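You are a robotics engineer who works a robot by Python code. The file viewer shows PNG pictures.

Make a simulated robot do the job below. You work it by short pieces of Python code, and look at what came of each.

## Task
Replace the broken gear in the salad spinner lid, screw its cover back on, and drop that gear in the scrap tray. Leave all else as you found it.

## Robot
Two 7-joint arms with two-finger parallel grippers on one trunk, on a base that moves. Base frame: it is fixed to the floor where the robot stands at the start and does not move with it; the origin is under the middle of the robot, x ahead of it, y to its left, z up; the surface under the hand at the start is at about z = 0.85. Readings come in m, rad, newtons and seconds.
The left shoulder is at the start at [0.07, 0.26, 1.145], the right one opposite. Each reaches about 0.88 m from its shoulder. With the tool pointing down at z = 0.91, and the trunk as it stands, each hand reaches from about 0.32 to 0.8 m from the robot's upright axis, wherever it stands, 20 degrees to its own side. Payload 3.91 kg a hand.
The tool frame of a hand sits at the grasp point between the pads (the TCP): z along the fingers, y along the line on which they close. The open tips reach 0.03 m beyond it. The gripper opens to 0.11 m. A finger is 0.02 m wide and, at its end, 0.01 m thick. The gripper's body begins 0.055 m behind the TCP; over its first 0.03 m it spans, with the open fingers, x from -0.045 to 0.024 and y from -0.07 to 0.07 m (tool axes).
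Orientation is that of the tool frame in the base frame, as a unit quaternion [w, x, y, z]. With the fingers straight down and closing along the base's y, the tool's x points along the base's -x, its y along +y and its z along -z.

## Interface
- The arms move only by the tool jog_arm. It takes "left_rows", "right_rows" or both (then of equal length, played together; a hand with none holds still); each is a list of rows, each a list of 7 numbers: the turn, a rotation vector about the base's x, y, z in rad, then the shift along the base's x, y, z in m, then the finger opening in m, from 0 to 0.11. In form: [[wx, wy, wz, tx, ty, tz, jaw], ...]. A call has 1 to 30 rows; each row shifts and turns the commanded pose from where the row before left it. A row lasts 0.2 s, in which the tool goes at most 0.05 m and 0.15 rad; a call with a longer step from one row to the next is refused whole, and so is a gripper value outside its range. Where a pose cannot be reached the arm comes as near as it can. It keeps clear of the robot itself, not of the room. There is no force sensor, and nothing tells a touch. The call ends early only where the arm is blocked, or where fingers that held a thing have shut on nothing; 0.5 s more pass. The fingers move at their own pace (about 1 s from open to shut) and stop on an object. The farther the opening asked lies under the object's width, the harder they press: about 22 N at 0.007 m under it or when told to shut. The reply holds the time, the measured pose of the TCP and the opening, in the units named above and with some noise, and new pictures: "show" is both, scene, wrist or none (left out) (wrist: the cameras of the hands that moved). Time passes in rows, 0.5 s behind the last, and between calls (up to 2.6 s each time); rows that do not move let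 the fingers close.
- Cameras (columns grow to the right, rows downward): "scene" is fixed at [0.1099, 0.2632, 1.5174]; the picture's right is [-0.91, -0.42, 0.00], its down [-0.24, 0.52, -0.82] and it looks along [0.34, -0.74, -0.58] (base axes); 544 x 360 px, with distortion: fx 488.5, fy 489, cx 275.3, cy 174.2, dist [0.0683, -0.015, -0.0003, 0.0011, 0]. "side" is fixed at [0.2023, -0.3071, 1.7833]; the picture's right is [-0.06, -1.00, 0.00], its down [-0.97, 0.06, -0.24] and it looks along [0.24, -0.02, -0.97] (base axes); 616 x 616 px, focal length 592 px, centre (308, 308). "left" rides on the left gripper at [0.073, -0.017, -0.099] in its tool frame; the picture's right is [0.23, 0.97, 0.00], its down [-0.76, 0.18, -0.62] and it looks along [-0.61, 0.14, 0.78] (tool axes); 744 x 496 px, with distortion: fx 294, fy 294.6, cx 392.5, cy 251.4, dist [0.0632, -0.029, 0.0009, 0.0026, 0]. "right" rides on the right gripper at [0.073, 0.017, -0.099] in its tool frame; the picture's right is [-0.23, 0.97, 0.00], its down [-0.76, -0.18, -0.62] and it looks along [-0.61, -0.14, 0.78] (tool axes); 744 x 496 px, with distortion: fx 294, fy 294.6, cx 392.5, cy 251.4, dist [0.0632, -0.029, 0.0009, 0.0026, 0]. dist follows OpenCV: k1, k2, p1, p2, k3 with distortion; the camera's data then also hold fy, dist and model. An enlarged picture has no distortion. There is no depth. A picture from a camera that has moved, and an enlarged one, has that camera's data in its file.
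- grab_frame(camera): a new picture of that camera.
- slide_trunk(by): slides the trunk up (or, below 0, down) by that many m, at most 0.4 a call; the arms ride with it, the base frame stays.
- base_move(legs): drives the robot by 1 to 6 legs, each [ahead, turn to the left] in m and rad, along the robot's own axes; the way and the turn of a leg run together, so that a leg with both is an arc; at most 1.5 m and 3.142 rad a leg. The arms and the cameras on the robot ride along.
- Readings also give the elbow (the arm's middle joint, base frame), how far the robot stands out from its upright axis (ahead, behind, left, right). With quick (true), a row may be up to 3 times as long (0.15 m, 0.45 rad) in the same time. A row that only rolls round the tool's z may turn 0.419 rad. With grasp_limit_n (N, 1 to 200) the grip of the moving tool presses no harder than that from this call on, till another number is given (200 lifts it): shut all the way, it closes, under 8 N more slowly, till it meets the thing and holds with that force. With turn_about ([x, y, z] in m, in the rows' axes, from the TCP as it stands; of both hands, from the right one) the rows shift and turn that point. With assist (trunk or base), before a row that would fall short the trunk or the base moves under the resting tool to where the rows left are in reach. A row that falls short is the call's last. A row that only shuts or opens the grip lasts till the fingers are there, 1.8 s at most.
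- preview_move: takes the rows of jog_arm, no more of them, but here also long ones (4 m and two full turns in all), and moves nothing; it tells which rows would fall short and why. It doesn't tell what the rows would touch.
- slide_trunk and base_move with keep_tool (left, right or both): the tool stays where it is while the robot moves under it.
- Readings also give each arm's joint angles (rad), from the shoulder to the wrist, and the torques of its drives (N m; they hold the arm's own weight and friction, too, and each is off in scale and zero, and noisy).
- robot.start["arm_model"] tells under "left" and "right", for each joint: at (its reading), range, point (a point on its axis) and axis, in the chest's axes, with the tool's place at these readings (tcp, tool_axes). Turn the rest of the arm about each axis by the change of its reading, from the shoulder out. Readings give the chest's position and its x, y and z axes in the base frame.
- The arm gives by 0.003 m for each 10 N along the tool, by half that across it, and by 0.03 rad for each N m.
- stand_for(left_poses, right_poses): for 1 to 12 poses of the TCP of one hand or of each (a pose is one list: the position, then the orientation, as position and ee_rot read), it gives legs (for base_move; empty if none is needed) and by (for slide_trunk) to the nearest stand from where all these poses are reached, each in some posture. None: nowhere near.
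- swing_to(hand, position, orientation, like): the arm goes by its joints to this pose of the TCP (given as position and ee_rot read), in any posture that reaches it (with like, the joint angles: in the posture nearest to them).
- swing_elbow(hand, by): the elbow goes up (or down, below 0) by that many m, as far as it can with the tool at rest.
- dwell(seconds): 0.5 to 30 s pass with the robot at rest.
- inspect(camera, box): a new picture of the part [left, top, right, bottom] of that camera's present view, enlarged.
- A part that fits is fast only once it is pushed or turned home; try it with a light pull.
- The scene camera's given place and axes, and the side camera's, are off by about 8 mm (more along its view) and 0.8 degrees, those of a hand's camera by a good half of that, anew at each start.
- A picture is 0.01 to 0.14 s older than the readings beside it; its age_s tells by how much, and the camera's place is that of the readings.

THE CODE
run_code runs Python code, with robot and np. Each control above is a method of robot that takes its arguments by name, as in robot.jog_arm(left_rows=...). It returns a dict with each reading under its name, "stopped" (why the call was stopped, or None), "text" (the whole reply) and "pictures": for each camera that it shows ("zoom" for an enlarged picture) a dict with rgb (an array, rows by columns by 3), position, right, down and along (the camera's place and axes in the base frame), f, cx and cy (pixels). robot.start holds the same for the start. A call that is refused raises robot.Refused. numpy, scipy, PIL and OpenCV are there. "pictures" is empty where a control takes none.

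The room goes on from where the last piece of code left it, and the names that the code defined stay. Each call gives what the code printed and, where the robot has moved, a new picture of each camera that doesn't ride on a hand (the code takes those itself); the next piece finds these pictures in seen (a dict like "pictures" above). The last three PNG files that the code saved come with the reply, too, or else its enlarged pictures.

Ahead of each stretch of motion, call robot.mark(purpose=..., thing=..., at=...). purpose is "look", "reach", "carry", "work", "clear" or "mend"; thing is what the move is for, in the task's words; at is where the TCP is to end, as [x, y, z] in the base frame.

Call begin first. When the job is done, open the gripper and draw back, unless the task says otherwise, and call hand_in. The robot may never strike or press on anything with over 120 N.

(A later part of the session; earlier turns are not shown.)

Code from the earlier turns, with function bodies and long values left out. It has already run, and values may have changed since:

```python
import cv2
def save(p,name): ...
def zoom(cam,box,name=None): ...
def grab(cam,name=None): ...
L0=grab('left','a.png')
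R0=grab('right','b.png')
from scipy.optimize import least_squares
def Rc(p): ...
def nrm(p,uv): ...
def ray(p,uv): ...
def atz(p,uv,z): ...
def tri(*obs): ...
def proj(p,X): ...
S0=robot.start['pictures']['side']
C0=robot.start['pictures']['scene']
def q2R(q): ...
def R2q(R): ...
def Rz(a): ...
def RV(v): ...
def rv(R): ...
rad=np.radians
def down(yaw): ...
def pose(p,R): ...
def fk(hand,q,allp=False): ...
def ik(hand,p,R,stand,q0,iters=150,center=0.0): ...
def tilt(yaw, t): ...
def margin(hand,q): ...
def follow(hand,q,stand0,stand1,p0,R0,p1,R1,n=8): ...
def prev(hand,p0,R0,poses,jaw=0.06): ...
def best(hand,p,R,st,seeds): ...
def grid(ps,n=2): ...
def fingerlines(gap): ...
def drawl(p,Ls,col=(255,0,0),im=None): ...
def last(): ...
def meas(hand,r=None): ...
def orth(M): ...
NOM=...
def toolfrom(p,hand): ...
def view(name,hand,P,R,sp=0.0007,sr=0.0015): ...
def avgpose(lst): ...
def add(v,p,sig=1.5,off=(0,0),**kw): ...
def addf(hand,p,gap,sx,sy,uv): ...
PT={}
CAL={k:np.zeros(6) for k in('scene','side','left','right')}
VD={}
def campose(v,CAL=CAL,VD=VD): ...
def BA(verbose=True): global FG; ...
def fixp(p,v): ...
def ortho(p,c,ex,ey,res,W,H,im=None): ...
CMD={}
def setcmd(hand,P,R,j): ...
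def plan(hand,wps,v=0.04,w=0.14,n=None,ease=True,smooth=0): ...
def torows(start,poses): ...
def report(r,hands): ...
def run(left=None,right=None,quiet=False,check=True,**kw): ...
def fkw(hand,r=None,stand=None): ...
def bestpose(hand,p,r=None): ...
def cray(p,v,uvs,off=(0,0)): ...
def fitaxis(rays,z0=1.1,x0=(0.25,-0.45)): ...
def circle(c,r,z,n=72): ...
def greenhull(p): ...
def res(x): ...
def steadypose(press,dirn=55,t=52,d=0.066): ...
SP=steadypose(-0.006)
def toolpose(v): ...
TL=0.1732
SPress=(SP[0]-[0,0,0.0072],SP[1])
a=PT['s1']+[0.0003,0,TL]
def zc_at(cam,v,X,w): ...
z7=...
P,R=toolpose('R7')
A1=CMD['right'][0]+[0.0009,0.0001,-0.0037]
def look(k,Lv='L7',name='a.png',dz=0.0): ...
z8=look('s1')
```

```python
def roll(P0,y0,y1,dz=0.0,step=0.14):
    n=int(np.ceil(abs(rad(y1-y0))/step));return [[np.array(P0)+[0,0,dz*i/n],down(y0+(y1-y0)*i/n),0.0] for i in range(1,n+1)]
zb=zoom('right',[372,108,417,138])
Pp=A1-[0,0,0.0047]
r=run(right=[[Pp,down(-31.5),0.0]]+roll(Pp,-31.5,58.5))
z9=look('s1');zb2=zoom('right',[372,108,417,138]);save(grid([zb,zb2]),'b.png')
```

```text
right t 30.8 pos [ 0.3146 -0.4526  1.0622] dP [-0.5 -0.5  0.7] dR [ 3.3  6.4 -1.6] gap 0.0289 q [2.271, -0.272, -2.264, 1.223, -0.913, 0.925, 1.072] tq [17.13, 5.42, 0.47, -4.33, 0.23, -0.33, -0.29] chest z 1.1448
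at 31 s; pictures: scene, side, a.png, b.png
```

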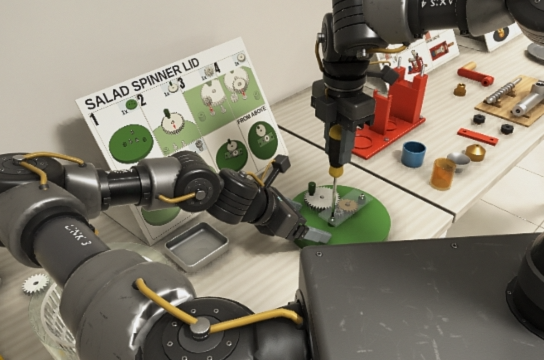

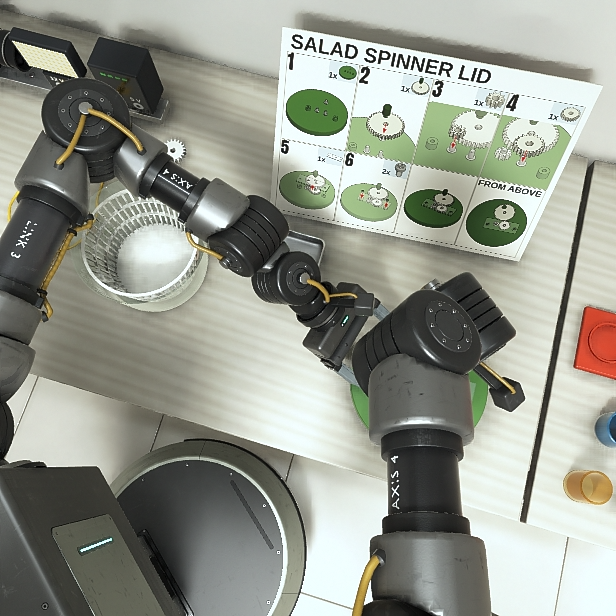

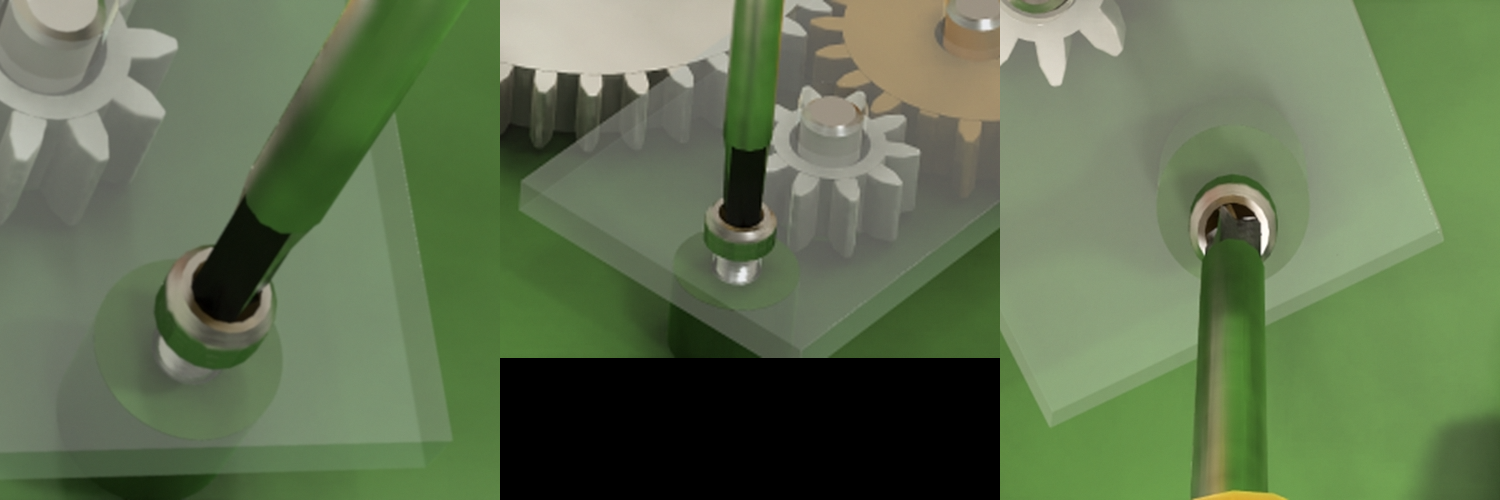

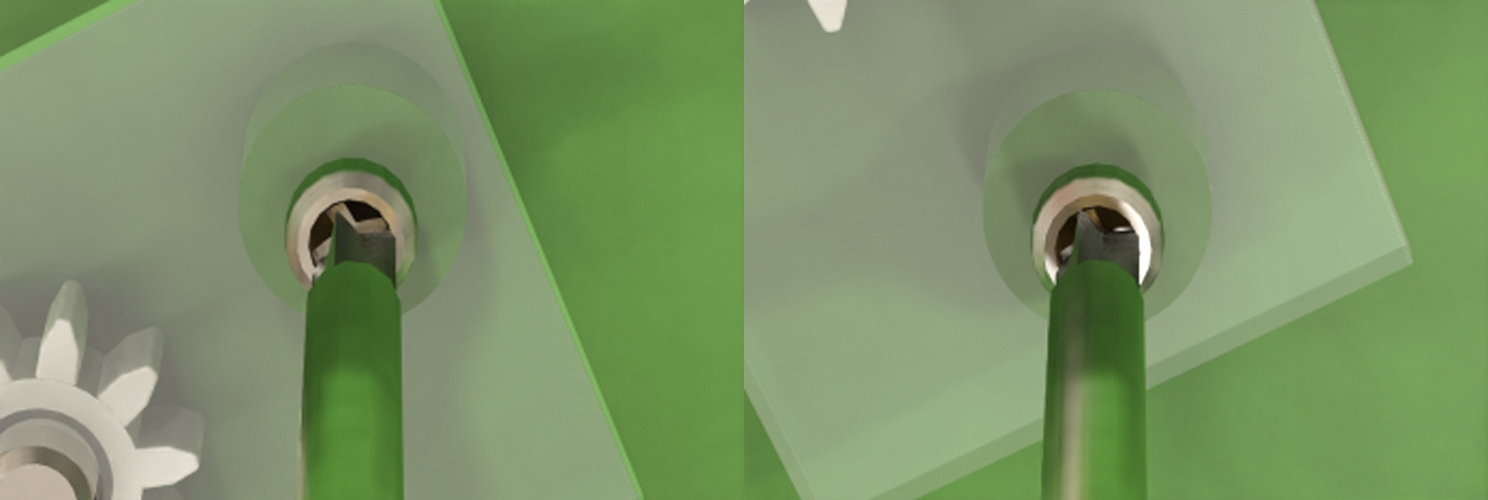

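```python
cv_={}
cv_['R9']=(zoom('right',[270,10,520,177]),list(CMD['right']))
r=run(right=roll(Pp,58.5,246.5,dz=0.0004))
z10=look('s1');zb3=zoom('right',[372,108,417,138]);cv_['R10']=(zoom('right',[270,10,520,177]),list(CMD['right']))
def up(im,f=3): return cv2.resize(im,None,fx=f,fy=f,interpolation=cv2.INTER_CUBIC)
save(grid([up(z['C']['rgb'][120:310,200:325]) for z in(z7,z8,z9,z10)],4),'b.png')
save(grid([zb3,cv_['R9'][0],cv_['R10'][0]]),'c.png')
```

```text
right t 36.2 pos [ 0.3143 -0.4514  1.0627] dP [-0.8  0.7  0.8] dR [-4.4 -0.5  4.3] gap 0.029 q [2.285, -0.272, -2.281, 1.246, -0.866, 0.922, -2.175] tq [15.76, 5.17, 0.38, -3.14, 0.21, -0.09, -0.22] chest z 1.1456
at 36 s; pictures: scene, side, a.png, b.png, c.png
```

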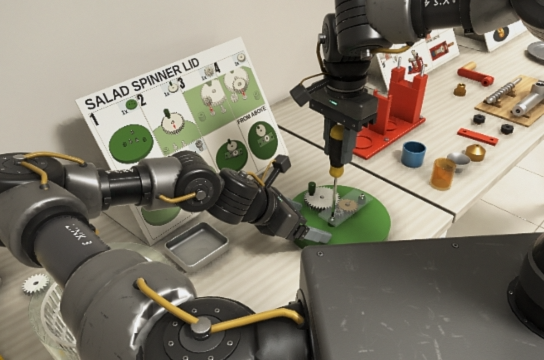

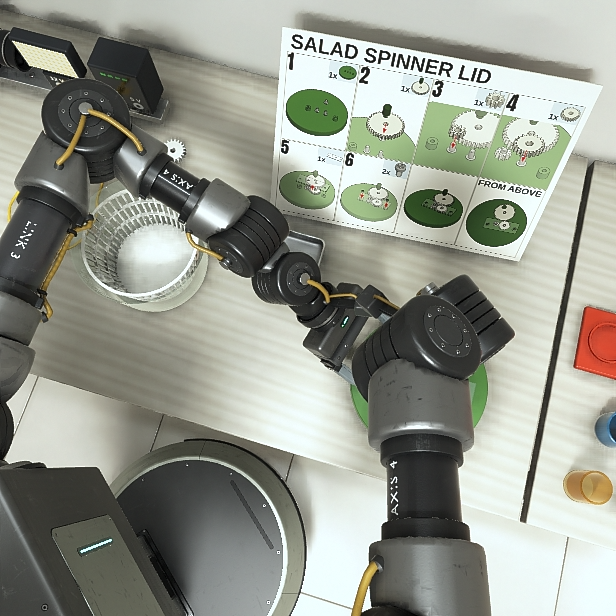

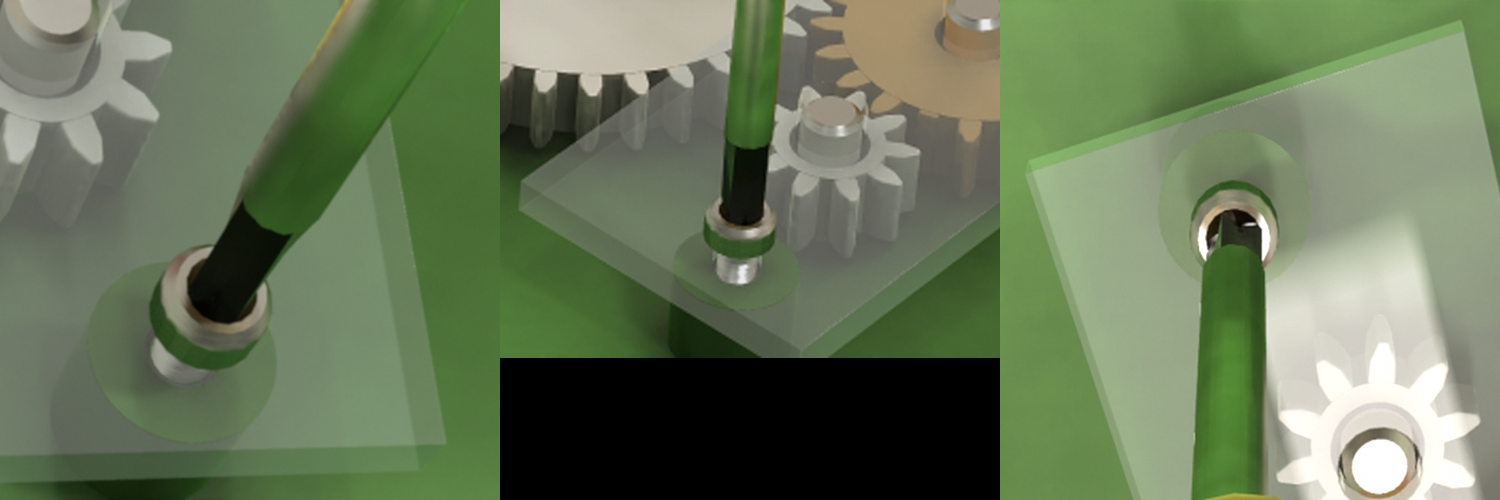

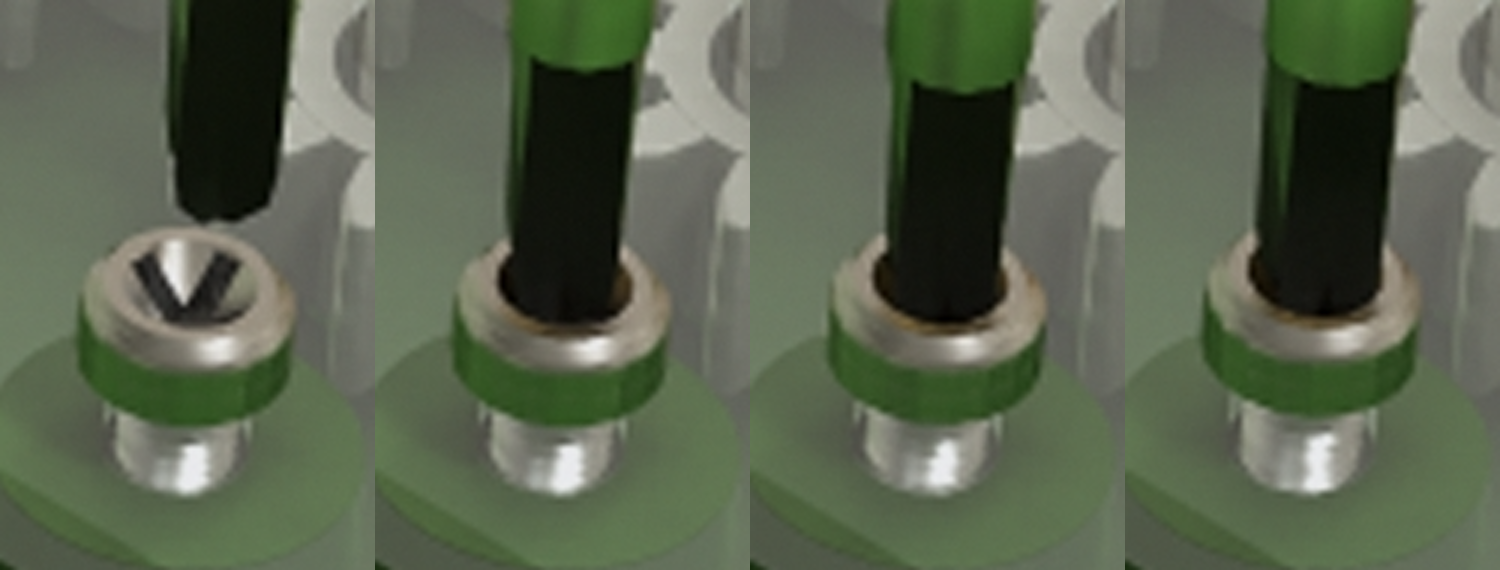

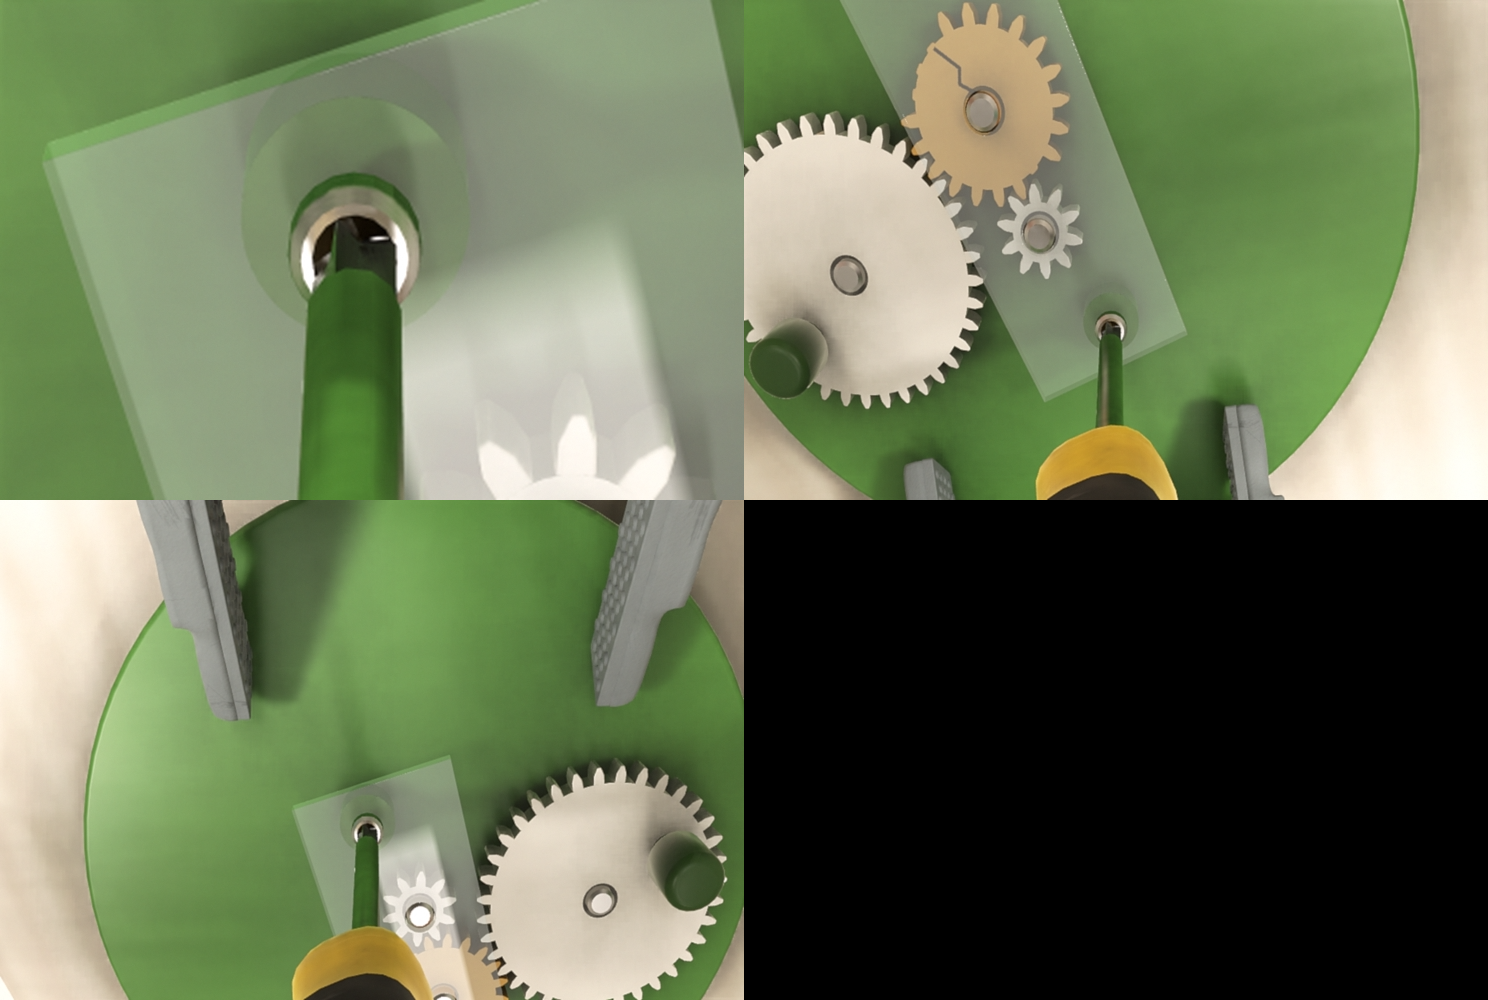

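```python
Pu=A1+[0,0,0.0006+0.003]
r=run(right=[[Pu,down(246.5),0.0],[Pu,down(246.5),0.0]]+roll(Pu,246.5,-31.5,step=0.41))
z11=look('s1');zb4=zoom('right',[372,108,417,138]);save(zb4,'b.png')
```

```text
right t 39.5 pos [ 0.3162 -0.4515  1.0689] dP [ 1.1  0.6 -0.9] dR [-1.1 -3.8 -7.1] gap 0.029 q [2.18, -0.246, -2.054, 1.122, -1.251, 0.799, 2.431] tq [17.2, 5.62, 1.78, -2.84, 0.1, -0.08, -0.39] chest z 1.1454
at 40 s; pictures: scene, side, a.png, b.png
```

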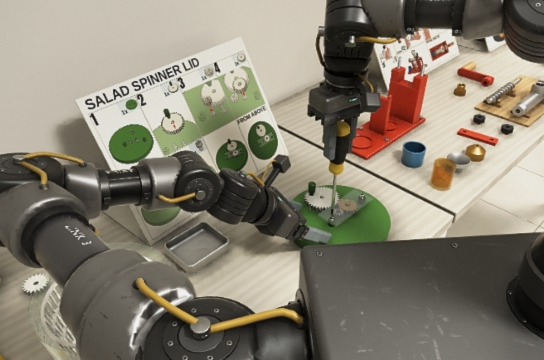

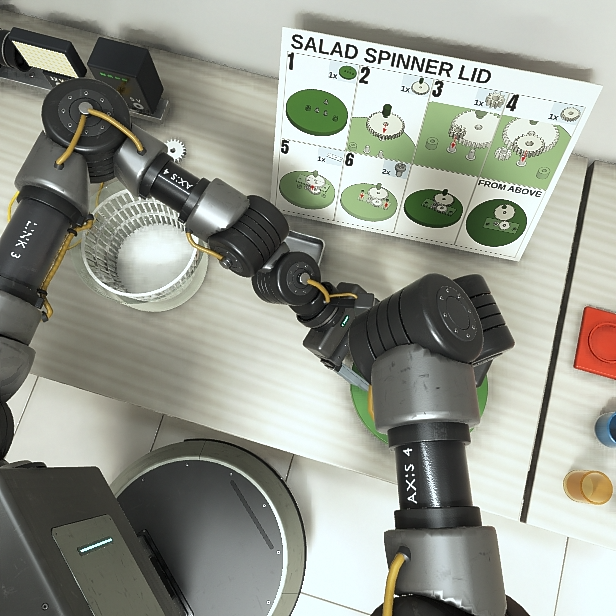

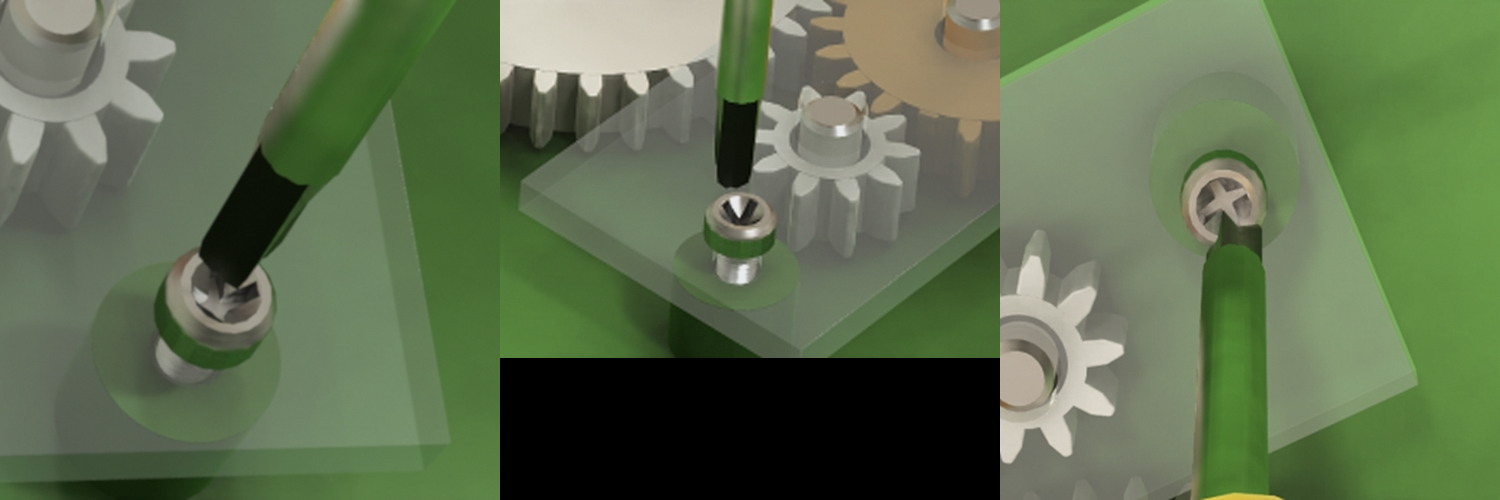

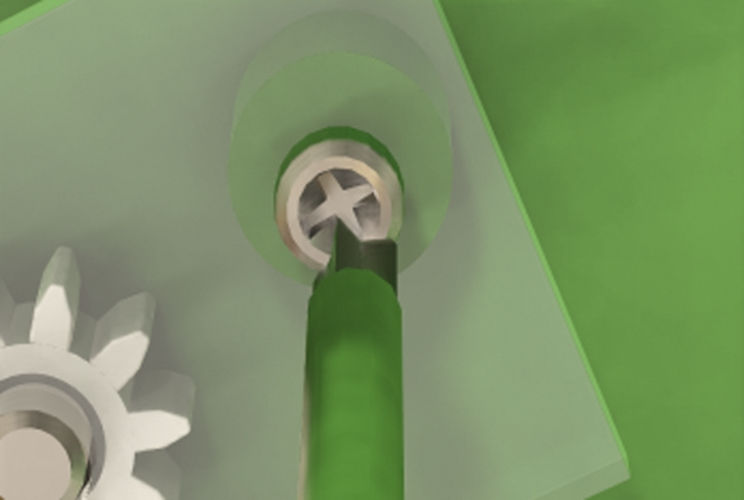

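```python
from scipy.ndimage import map_coordinates,gaussian_filter
RB=[372,108,417,138]
def match(im,tm,guess=None,rad_=None):
    s=cv2.matchTemplate(im.astype(np.float32),tm.astype(np.float32),cv2.TM_CCOEFF_NORMED)
    t=s.copy()
    if guess is not None:
        yy,xx=np.mgrid[:s.shape[0],:s.shape[1]];t[(np.abs(xx-guess[0])>rad_[0])|(np.abs(yy-guess[1])>rad_[1])]=-1
    t[0]=t[-1]=-1;t[:,0]=t[:,-1]=-1
    y,x=np.unravel_index(t.argmax(),t.shape)
    f=lambda a,b,c:0.5*(a-c)/(a-2*b+c)
    return np.array([x+f(*s[y,x-1:x+2]),y+f(*s[y-1:y+2,x])]),float(s[y,x])
def headR(p):
    im=p['rgb'].astype(float);m=np.clip((im[...,0]-im[...,1])/(im[...,1]+20),-0.12,0.0)
    yy,xx=np.mgrid[-85:86,-85:86];rr=np.hypot(xx/61.,yy/70.);okk=(np.abs(np.arctan2(xx,yy))>rad(60))
    K=((rr>0.85)&(rr<1)&okk).astype(float);K/=K.sum();K2=((rr>1)&(rr<1.12)&okk).astype(float);K-=K2/K2.sum()
    s=cv2.filter2D(m,-1,K)[120:380,230:480];y,x=np.unravel_index(s.argmax(),s.shape);return np.array([x+230,y+120.]),s.max()
def tipR(p):
    im=gaussian_filter(p['rgb'].astype(float),(1.2,1.2,0));b=im[360:420,:,2].mean(0);g=np.gradient(b)
    xl=270+g[270:340].argmin();xr=370+g[370:440].argmax();xc=(xl+xr)/2+2
    c=(im[...,1]-im[...,0])[:,int(xc)-8:int(xc)+9].mean(1);g=np.gradient(c);return np.array([xc,245+g[245:320].argmax()])
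for z in(zb,zb2,zb3,zb4):print(headR(z),tipR(z),z['f'])
TM=z7['C']['rgb'][226:266,224:302]
def headC(z,guess=None): return match(z['rgb'],TM,guess,(15,45))
for z in(z7,z8,z9,z10,z11):print(headC(z['C'],(224,210)))
q=fixp(z7['C'],'scene');print(proj(q,PT['s1']),proj(q,PT['s1']+[0,0,0.001])-proj(q,PT['s1']))
im=zb4['rgb'].copy();c,_=headR(zb4);cv2.ellipse(im,(int(c[0]),int(c[1])),(61,70),0,0,360,(255,0,0))
view('tmp','right',*CMD['right'][:2]);q=fixp(zb4,'tmp');X=atz(q,(338,208),0.8933)
im2=ortho(q,X,[np.cos(rad(-20)),np.sin(rad(-20)),0],[np.sin(rad(-20)),-np.cos(rad(-20)),0],0.00003,500,500)
save(grid([im,im2]),'a.png')
```

```text
(array([348., 240.]), np.float64(0.08604047751783088)) [353.5 262. ] 3662.7
(array([353., 244.]), np.float64(0.07962896516574969)) [353. 260.] 3662.7
(array([355., 256.]), np.float64(0.07009707809517252)) [354.5 268. ] 3662.7
(array([337., 209.]), np.float64(0.09226284703760822)) [355. 268.] 3662.7
(array([224.0007, 226.003 ]), 0.9999999403953552)
(array([223.9119, 226.628 ]), 0.9260228872299194)
(array([224.0697, 225.8006]), 0.9121149778366089)
(array([224.3499, 223.3808]), 0.901470422744751)
(array([224.1571, 222.5598]), 0.9818269610404968)
[262.97   213.3233] [ 0.5599 -6.0287]
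at 40 s; pictures: a.png
```

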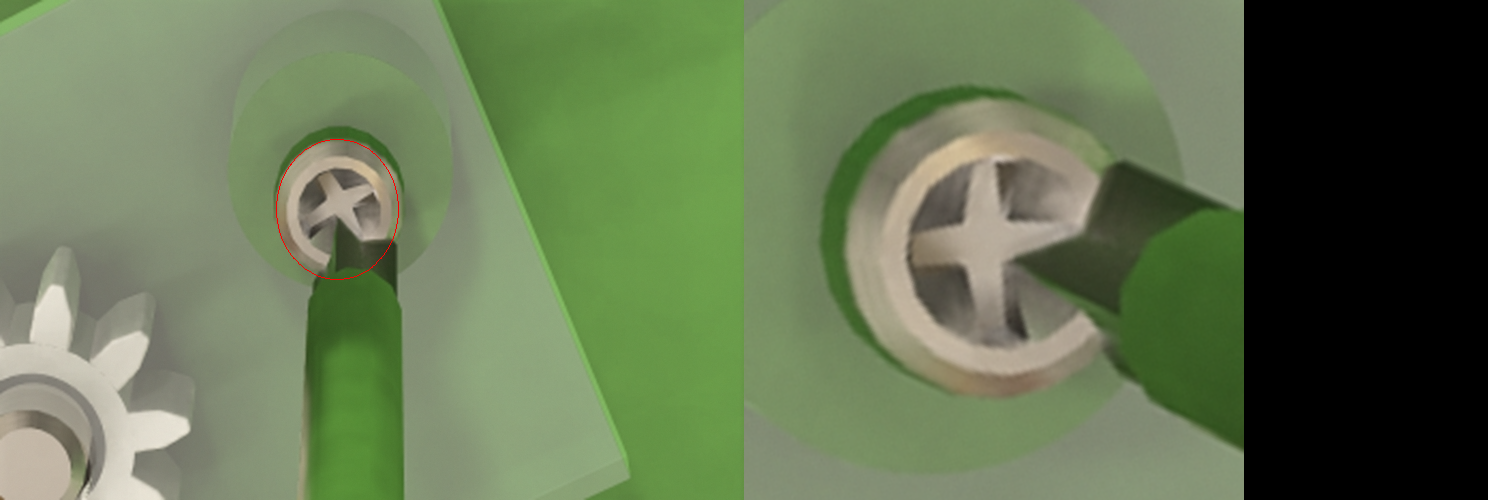

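```python
def toolray(hand,p,uv):
    c=CAL[hand];return NOM[hand][0]+c[:3],NOM[hand][1]@RV(c[3:])@nrm(p,uv)
def toolpt(hand,p,uv,z):
    o,d=toolray(hand,p,uv);return o+d*(z-o[2])/d[2]
def offsetR(dh):
    p=zoom('right',RB);c,s=headR(p);t=tipR(p)
    e=toolpt('right',p,c,0.169+dh)-toolpt('right',p,t-[0,14],0.169);e[2]=0
    return CMD['right'][1]@e,s,t,p
SC={'s1':dict(A=A1.copy(),h=0.00057,ref=np.array([224,226.]),n=1)}
def height(k):
    z=zc_at('scene','scene',PT[k]+[0,0,0.005],30);S=SC[k];q=fixp(z,'scene');ppm=proj(q,PT[k]+[0,0,0.001])-proj(q,PT[k])
    u,s=headC(z,S['ref']+ppm*S['h']*1e3);h=(u[1]-S['ref'][1])/ppm[1];return h*1e-3,u[0]-S['ref'][0]-ppm[0]*h,s,z
def unstroke(k,ims,y0=-31.5,amt=276,pre=0.005):
    S=SC[k];P=CMD['right'][0]
    e,s,t,p=offsetR(P[2]-S['A'][2]-S['h']+0.0037)
    assert s>0.05 and np.linalg.norm(e)<0.003,(e,s)
    top=np.r_[P[:2]+e[:2],S['A'][2]+S['h']];R=down(y0);Pp=top-[0,0,pre]
    r=run(right=[[top+[0,0,0.001],R,0.],[top-[0,0,0.002],R,0.],[Pp,R,0.]]+roll(Pp,y0,y0+amt,step=0.25),quiet=True)
    h,dx,sc,z=height(k)
    print(k,'n',S['n']+1,'corr',np.round(e[:2]*1e3,2),'cmd',np.round((top-S['A'])[:2]*1e3,2),'tip',t,'h %.2f dx %.1f sc %.2f'%(h*1e3,dx,sc),'q',r['right_joint angles'][4:],'tq',r['right_joint torques'])
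    S['h']=h;S['n']+=1;ims.append(np.vstack([p['rgb'][110:360,170:545],up(z['rgb'][90:310,200:325])]))
    return top
def back(k,y1=244.5,y0=-31.5):
    S=SC[k];Pu=np.r_[CMD['right'][0][:2],S['A'][2]+S['h']+0.003]
    return run(right=[[Pu,down(y1),0.0]]+roll(Pu,y1,y0,step=0.41),quiet=True)
ims=[]
unstroke('s1',ims);back('s1');unstroke('s1',ims)
save(grid(ims,4),'a.png')
```

```text
s1 n 2 corr [-1.68 -0.15] cmd [-1.68 -0.15] tip [355. 268.] h 1.05 dx -0.0 sc 0.89 q [-0.864, 0.918, -2.14] tq [14.59, 5.26, 0.69, -3.33, 0.2, 0.32, -0.37]
s1 n 3 corr [ 0.09 -0.49] cmd [-1.59 -0.63] tip [354.5 265. ] h 1.63 dx 0.0 sc 0.91 q [-0.853, 0.918, -2.131] tq [15.74, 5.85, 0.44, -3.02, 0.15, 0.01, -0.29]
at 53 s; pictures: scene, side, a.png
```

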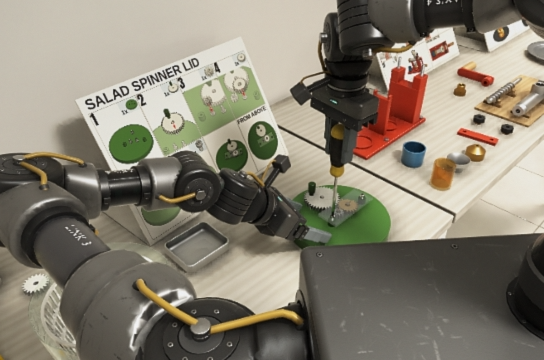

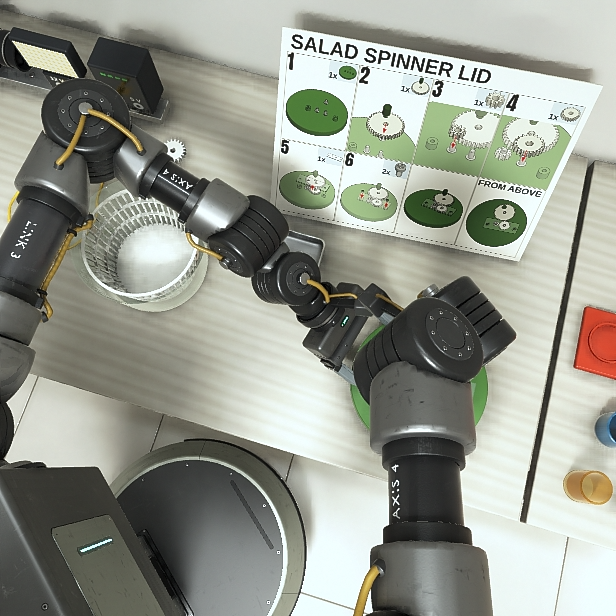

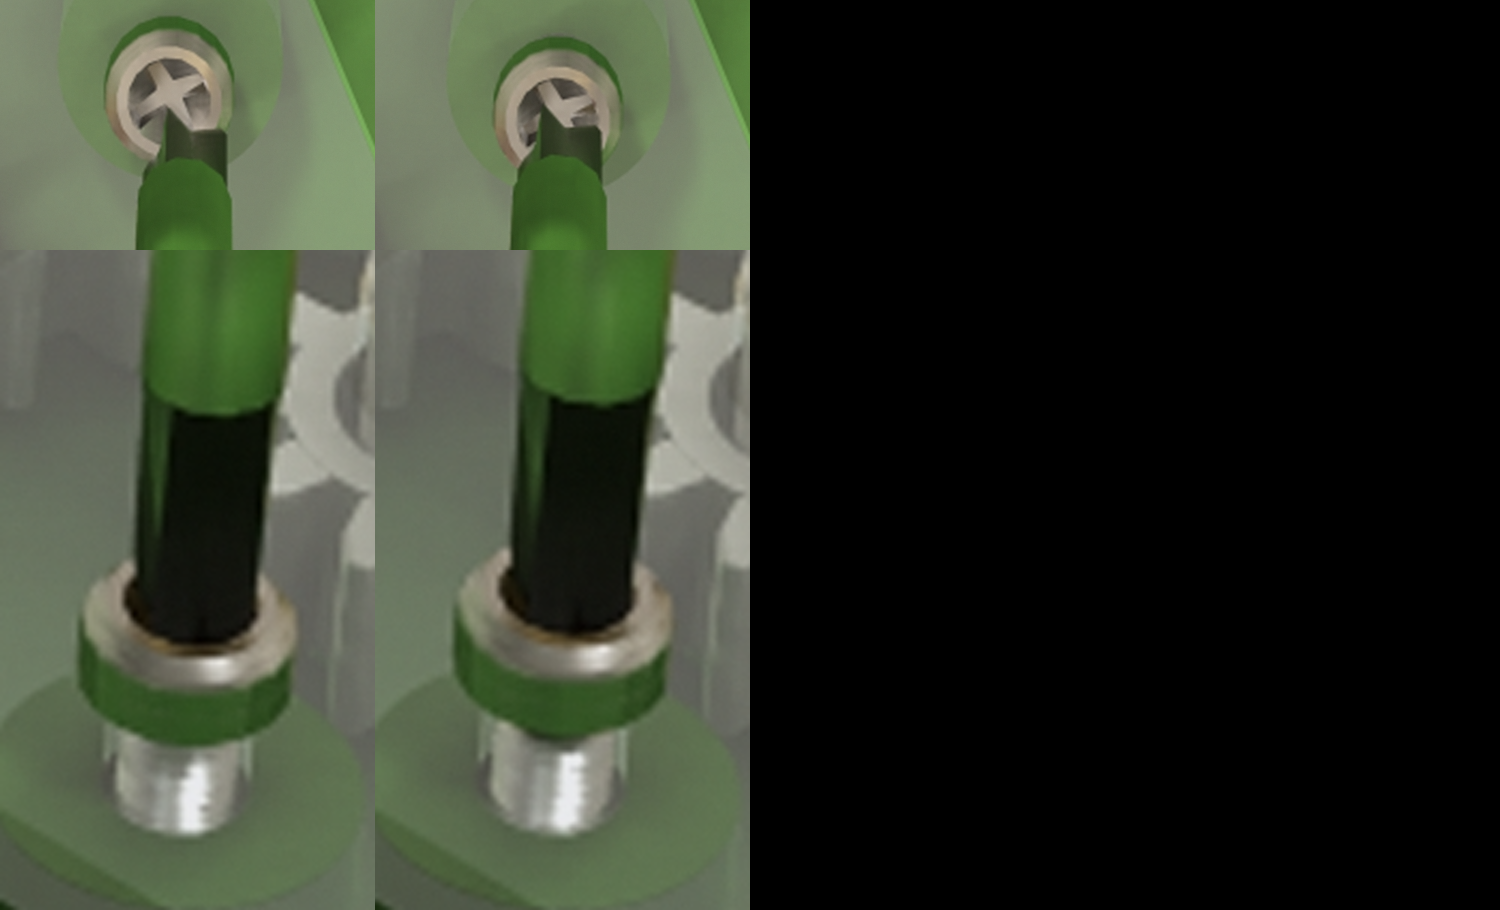

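```python
ims=[]
for i in range(3):
    h0=SC['s1']['h'];back('s1');print('free h',height('s1')[:3]);unstroke('s1',ims)
    if SC['s1']['h']-h0<0.0004: break
def small(im,f=0.6): return cv2.resize(im,None,fx=f,fy=f,interpolation=cv2.INTER_AREA)
save(small(grid(ims,3)),'a.png')
save(zoom('side',[385,156,415,186])['rgb'][100:520,100:520],'b.png')
```

```text
free h (np.float64(0.0017329667829396782), np.float64(-0.15681056798330195), 0.9688760638237)
s1 n 4 corr [1.29 1.11] cmd [-0.3   0.47] tip [354. 262.] h 2.16 dx -0.1 sc 0.89 q [-0.881, 0.925, -2.155] tq [14.58, 5.29, 0.98, -3.24, 0.52, 0.21, -0.35]
free h (np.float64(0.002340878439427688), np.float64(-0.19826932921147966), 0.9625349044799805)
s1 n 5 corr [-0.45  0.09] cmd [-0.74  0.56] tip [355. 264.] h 2.78 dx 0.1 sc 0.89 q [-0.874, 0.92, -2.142] tq [15.05, 5.66, 0.34, -3.48, 0.5, 0.15, -0.26]
free h (np.float64(0.002943558914566242), np.float64(-0.1264967546454976), 0.9563201665878296)
s1 n 6 corr [0.41 0.22] cmd [-0.33  0.78] tip [354. 262.] h 2.77 dx -2.1 sc 0.88 q [-0.869, 0.93, -2.149] tq [15.43, 5.84, 0.59, -3.63, 0.25, 0.01, -0.32]
at 77 s; pictures: scene, side, a.png, b.png
```

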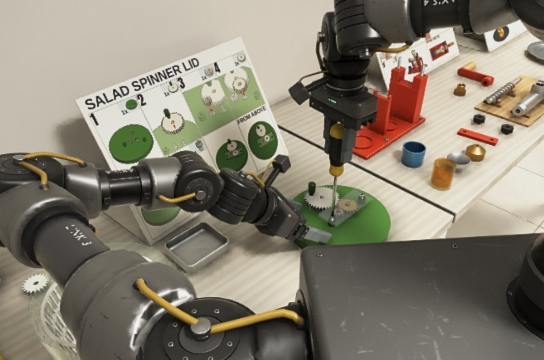

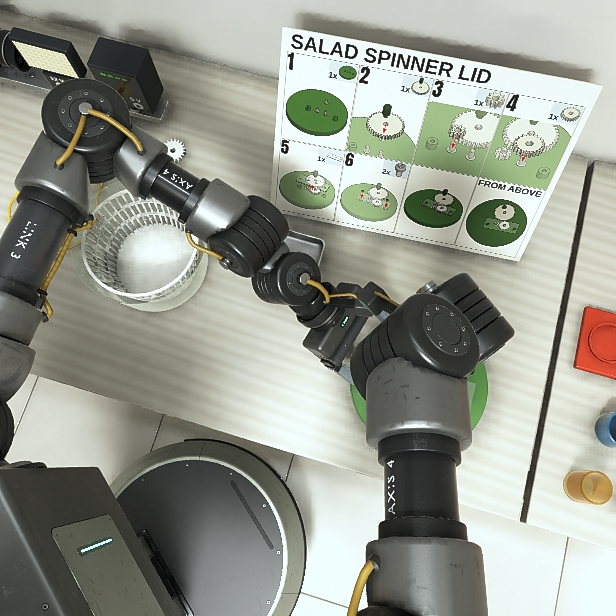

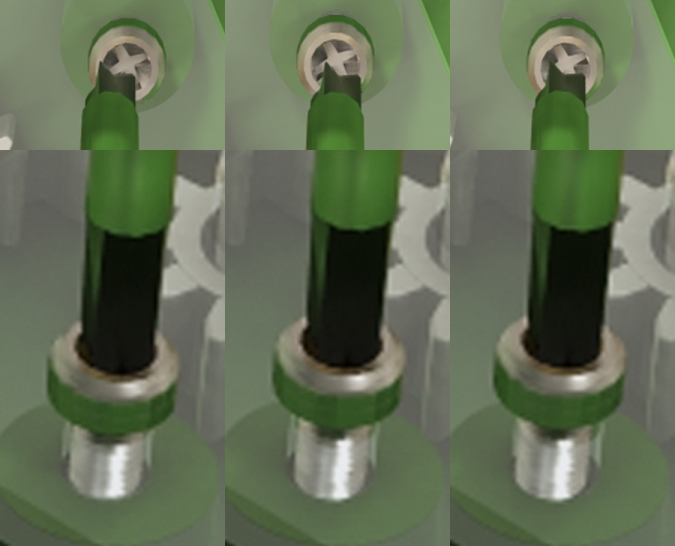

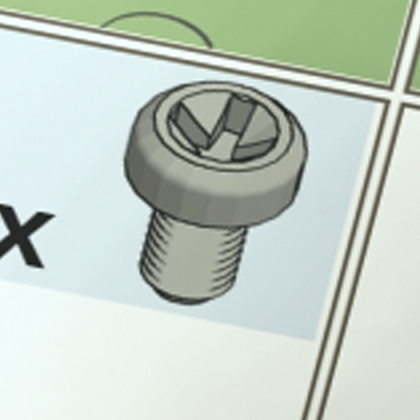

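```python
robot.mark(purpose='clear',thing='first cover screw',at=[float(x) for x in CMD['right'][0]+[0,0,0.012]])
za=look('s1',name=None)
r=run(right=[[CMD['right'][0]+[0,0,0.0015],CMD['right'][1],0.],[CMD['right'][0]+[0,0,0.003],CMD['right'][1],0.]])
print(height('s1')[:3]);z12=look('s1')
```

```text
right t 78.1 pos [ 0.3148 -0.4507  1.0666] dP [ 0.   0.6 -0.4] dR [-4.9  4.  -1.3] gap 0.029 q [2.295, -0.274, -2.279, 1.244, -0.871, 0.932, -2.143] tq [17.34, 6.48, 1.24, -3.98, 0.2, -0.08, -0.33] chest z 1.1441
(np.float64(0.004356194095139933), np.float64(-1.8113812031317011), 0.8711261749267578)
at 78 s; pictures: scene, side, a.png
```

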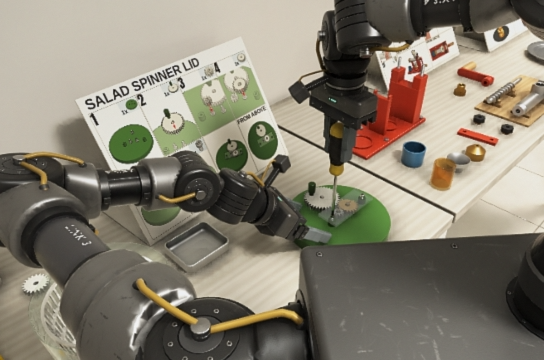

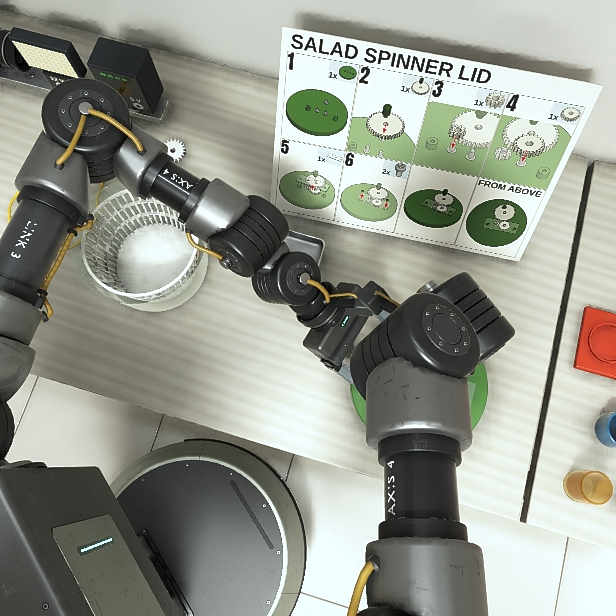

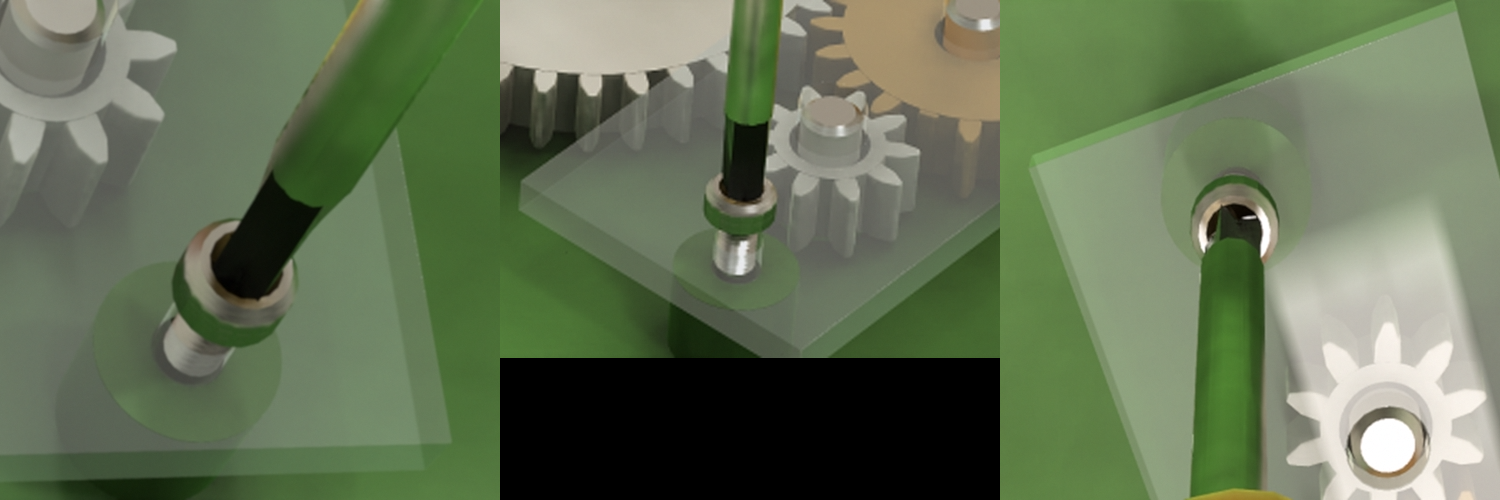

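```python
def pinchpose(k,h,dirn,t=55):
    R=tilt(dirn,t);c=PT[k]+[0,0,h-0.0022];return c-R@np.array([-0.0066,0,0.0266]),R
P,R=toolpose('L6');LOFF=P-SP[0];print(LOFF)
PP=pinchpose('s1',0.0044,57)
robot.mark(purpose='reach',thing='first cover screw',at=[float(x) for x in PP[0]])
st=[CMD['left'][0]+[0,0,0.012],CMD['left'][1],0.09]
r=run(left=[st]+plan(st,[(PP[0]-LOFF+[0.012,0.018,0.004],PP[1],0.022),(PP[0]-LOFF,PP[1],0.022)],v=0.01))
z13={'L':zoom('left',[310,160,470,267]),'C':zoom('scene',[300,190,360,230]),'R':zoom('right',[350,95,440,155]),'C2':zoom('scene',[250,100,420,240])}
save(grid(list(z13.values())),'a.png');print(height('s1')[:3])
```

```text
[ 0.0006  0.0006 -0.0007]
left t 79.8 pos [ 0.3245 -0.4373  0.9165] dP [ 1.5  0.4 -0. ] dR [ 7.7 -4.   4.5] gap 0.0215 q [1.508, 0.691, -1.768, 2.018, -0.408, -0.265, -1.56] tq [24.42, 0.65, 10.33, 2.02, 2.66, 0.13, -0.03] chest z 1.1441
(np.float64(-0.003403281789283889), np.float64(8.820365751034222), 0.1725231260061264)
at 80 s; pictures: scene, side, a.png
```

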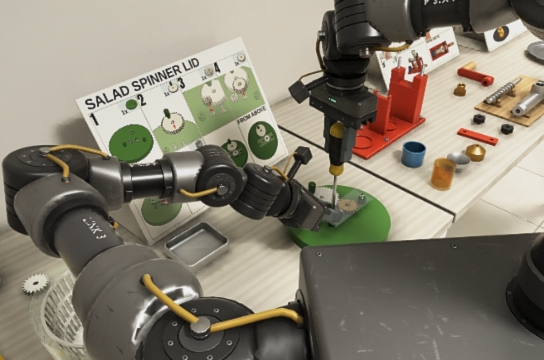

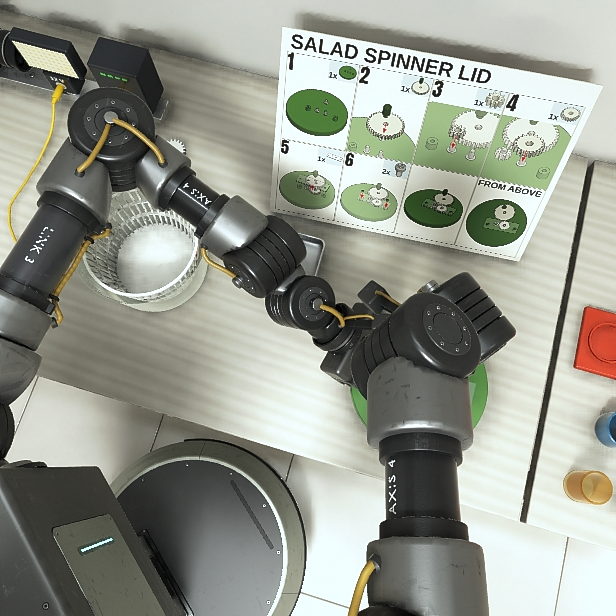

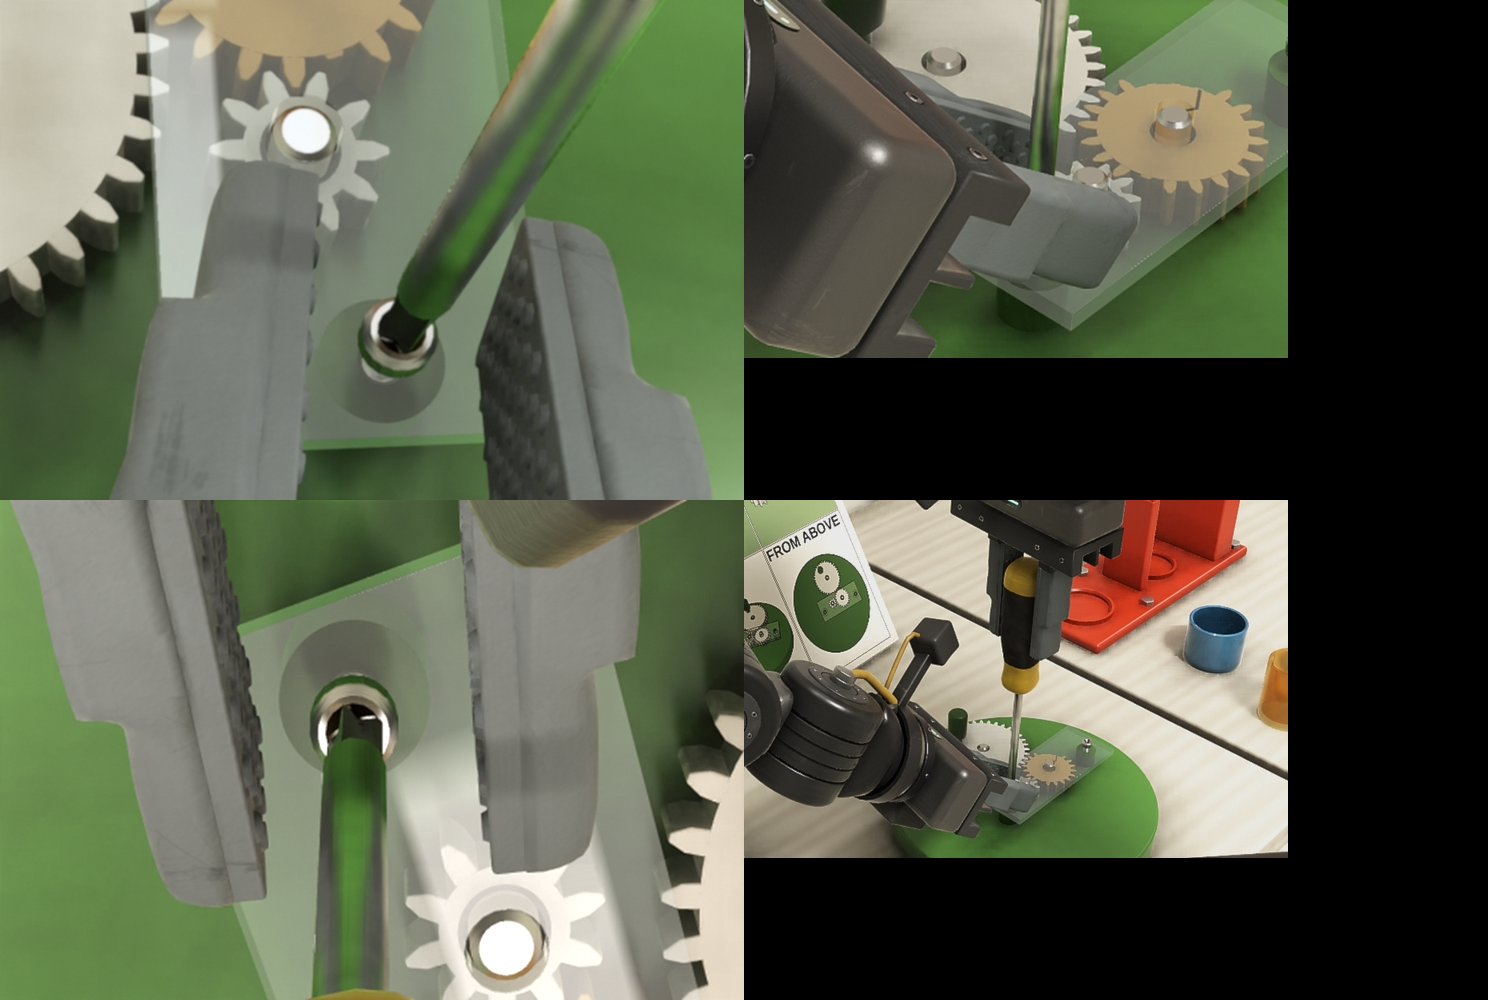

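```python
def locate(hand,obs,P0=None,R0=None,sp=0.002,sr=0.004):
    """obs: list of (picture, uv, X). returns tool pose"""
    P0=CMD[hand][0] if P0 is None else P0;R0=meas(hand)[1] if R0 is None else R0;c=CAL[hand]
    N=[(nrm(p,uv)[:2],np.array(X),p['f']) for p,uv,X in obs]
    def res(x):
        P=P0+x[:3];R=RV(x[3:])@R0;Pc=P+R@(NOM[hand][0]+c[:3]);Rc_=R@NOM[hand][1]@RV(c[3:]);out=[]
        for n,X,f in N:
            v=(X-Pc)@Rc_;out.append((v[:2]/v[2]-n)*f/1.5)
        return np.r_[np.concatenate(out),x[:3]/sp,x[3:]/sr]
    s=least_squares(res,np.zeros(6),x_scale=1e-3);print('locate d',np.round(s.x*1e3,2),'res',np.round(s.fun[:-6]*1.5,1))
    return P0+s.x[:3],RV(s.x[3:])@R0
P,R=locate('left',[(z13['L'],(306,132),PT['pinS']),(z13['L'],(378,359),PT['s1']-[0,0,0.0078])],sr=0.002)
view('tmp','left',P,R);X=atz(fixp(z13['L'],'tmp'),(398,338),PT['s1'][2]+0.0044-0.0018);print(X,R.T@(X-P),'low corner',P+R@[-0.0097,0,0.0297])
```

```text
locate d [ 1.3  -0.07  0.02  0.34  0.04  1.29] res [-3.   0.9  2.8 -0.8]
[ 0.3141 -0.4514  0.8956] [-0.0072  0.0012  0.026 ] low corner [ 0.3143 -0.4534  0.8914]
at 80 s; pictures: none, as the robot has not moved
```

```python
SC['s1']['h']=0.0029
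robot.mark(purpose='work',thing='first cover screw',at=[float(x) for x in PP[0]])
Pl=CMD['left'][0]+CMD['left'][1]@[0,0.0011,0]
r=run(left=[[Pl,CMD['left'][1],0.022],[Pl,CMD['left'][1],0.0]],grasp_limit_n=7)
za=zoom('left',[310,160,470,267])
r=run(right=plan('right',[(CMD['right'][0]+[0,0,0.025],None,None)],v=0.01))
z14=zoom('left',[310,160,470,267]);save(grid([za,z14]),'a.png')
```

```text
left t 81.3 pos [ 0.3238 -0.4369  0.9159] dP [ 1.7  0.2 -0.6] dR [ 8.4 -1.6  3.2] gap 0.0084 q [1.506, 0.691, -1.768, 2.021, -0.41, -0.269, -1.559] tq [25.14, 0.39, 10.18, 1.44, 2.5, 0.0, 0.01] chest z 1.1442
right t 82.4 pos [ 0.3154 -0.4495  1.0908] dP [ 0.6  1.8 -1.2] dR [-1.7 -1.1 -1.3] gap 0.029 q [2.335, -0.283, -2.293, 1.208, -0.876, 1.0, -2.162] tq [16.9, 6.35, 0.25, -4.49, 0.1, -0.02, -0.25] chest z 1.1442
at 82 s; pictures: scene, side, a.png
```

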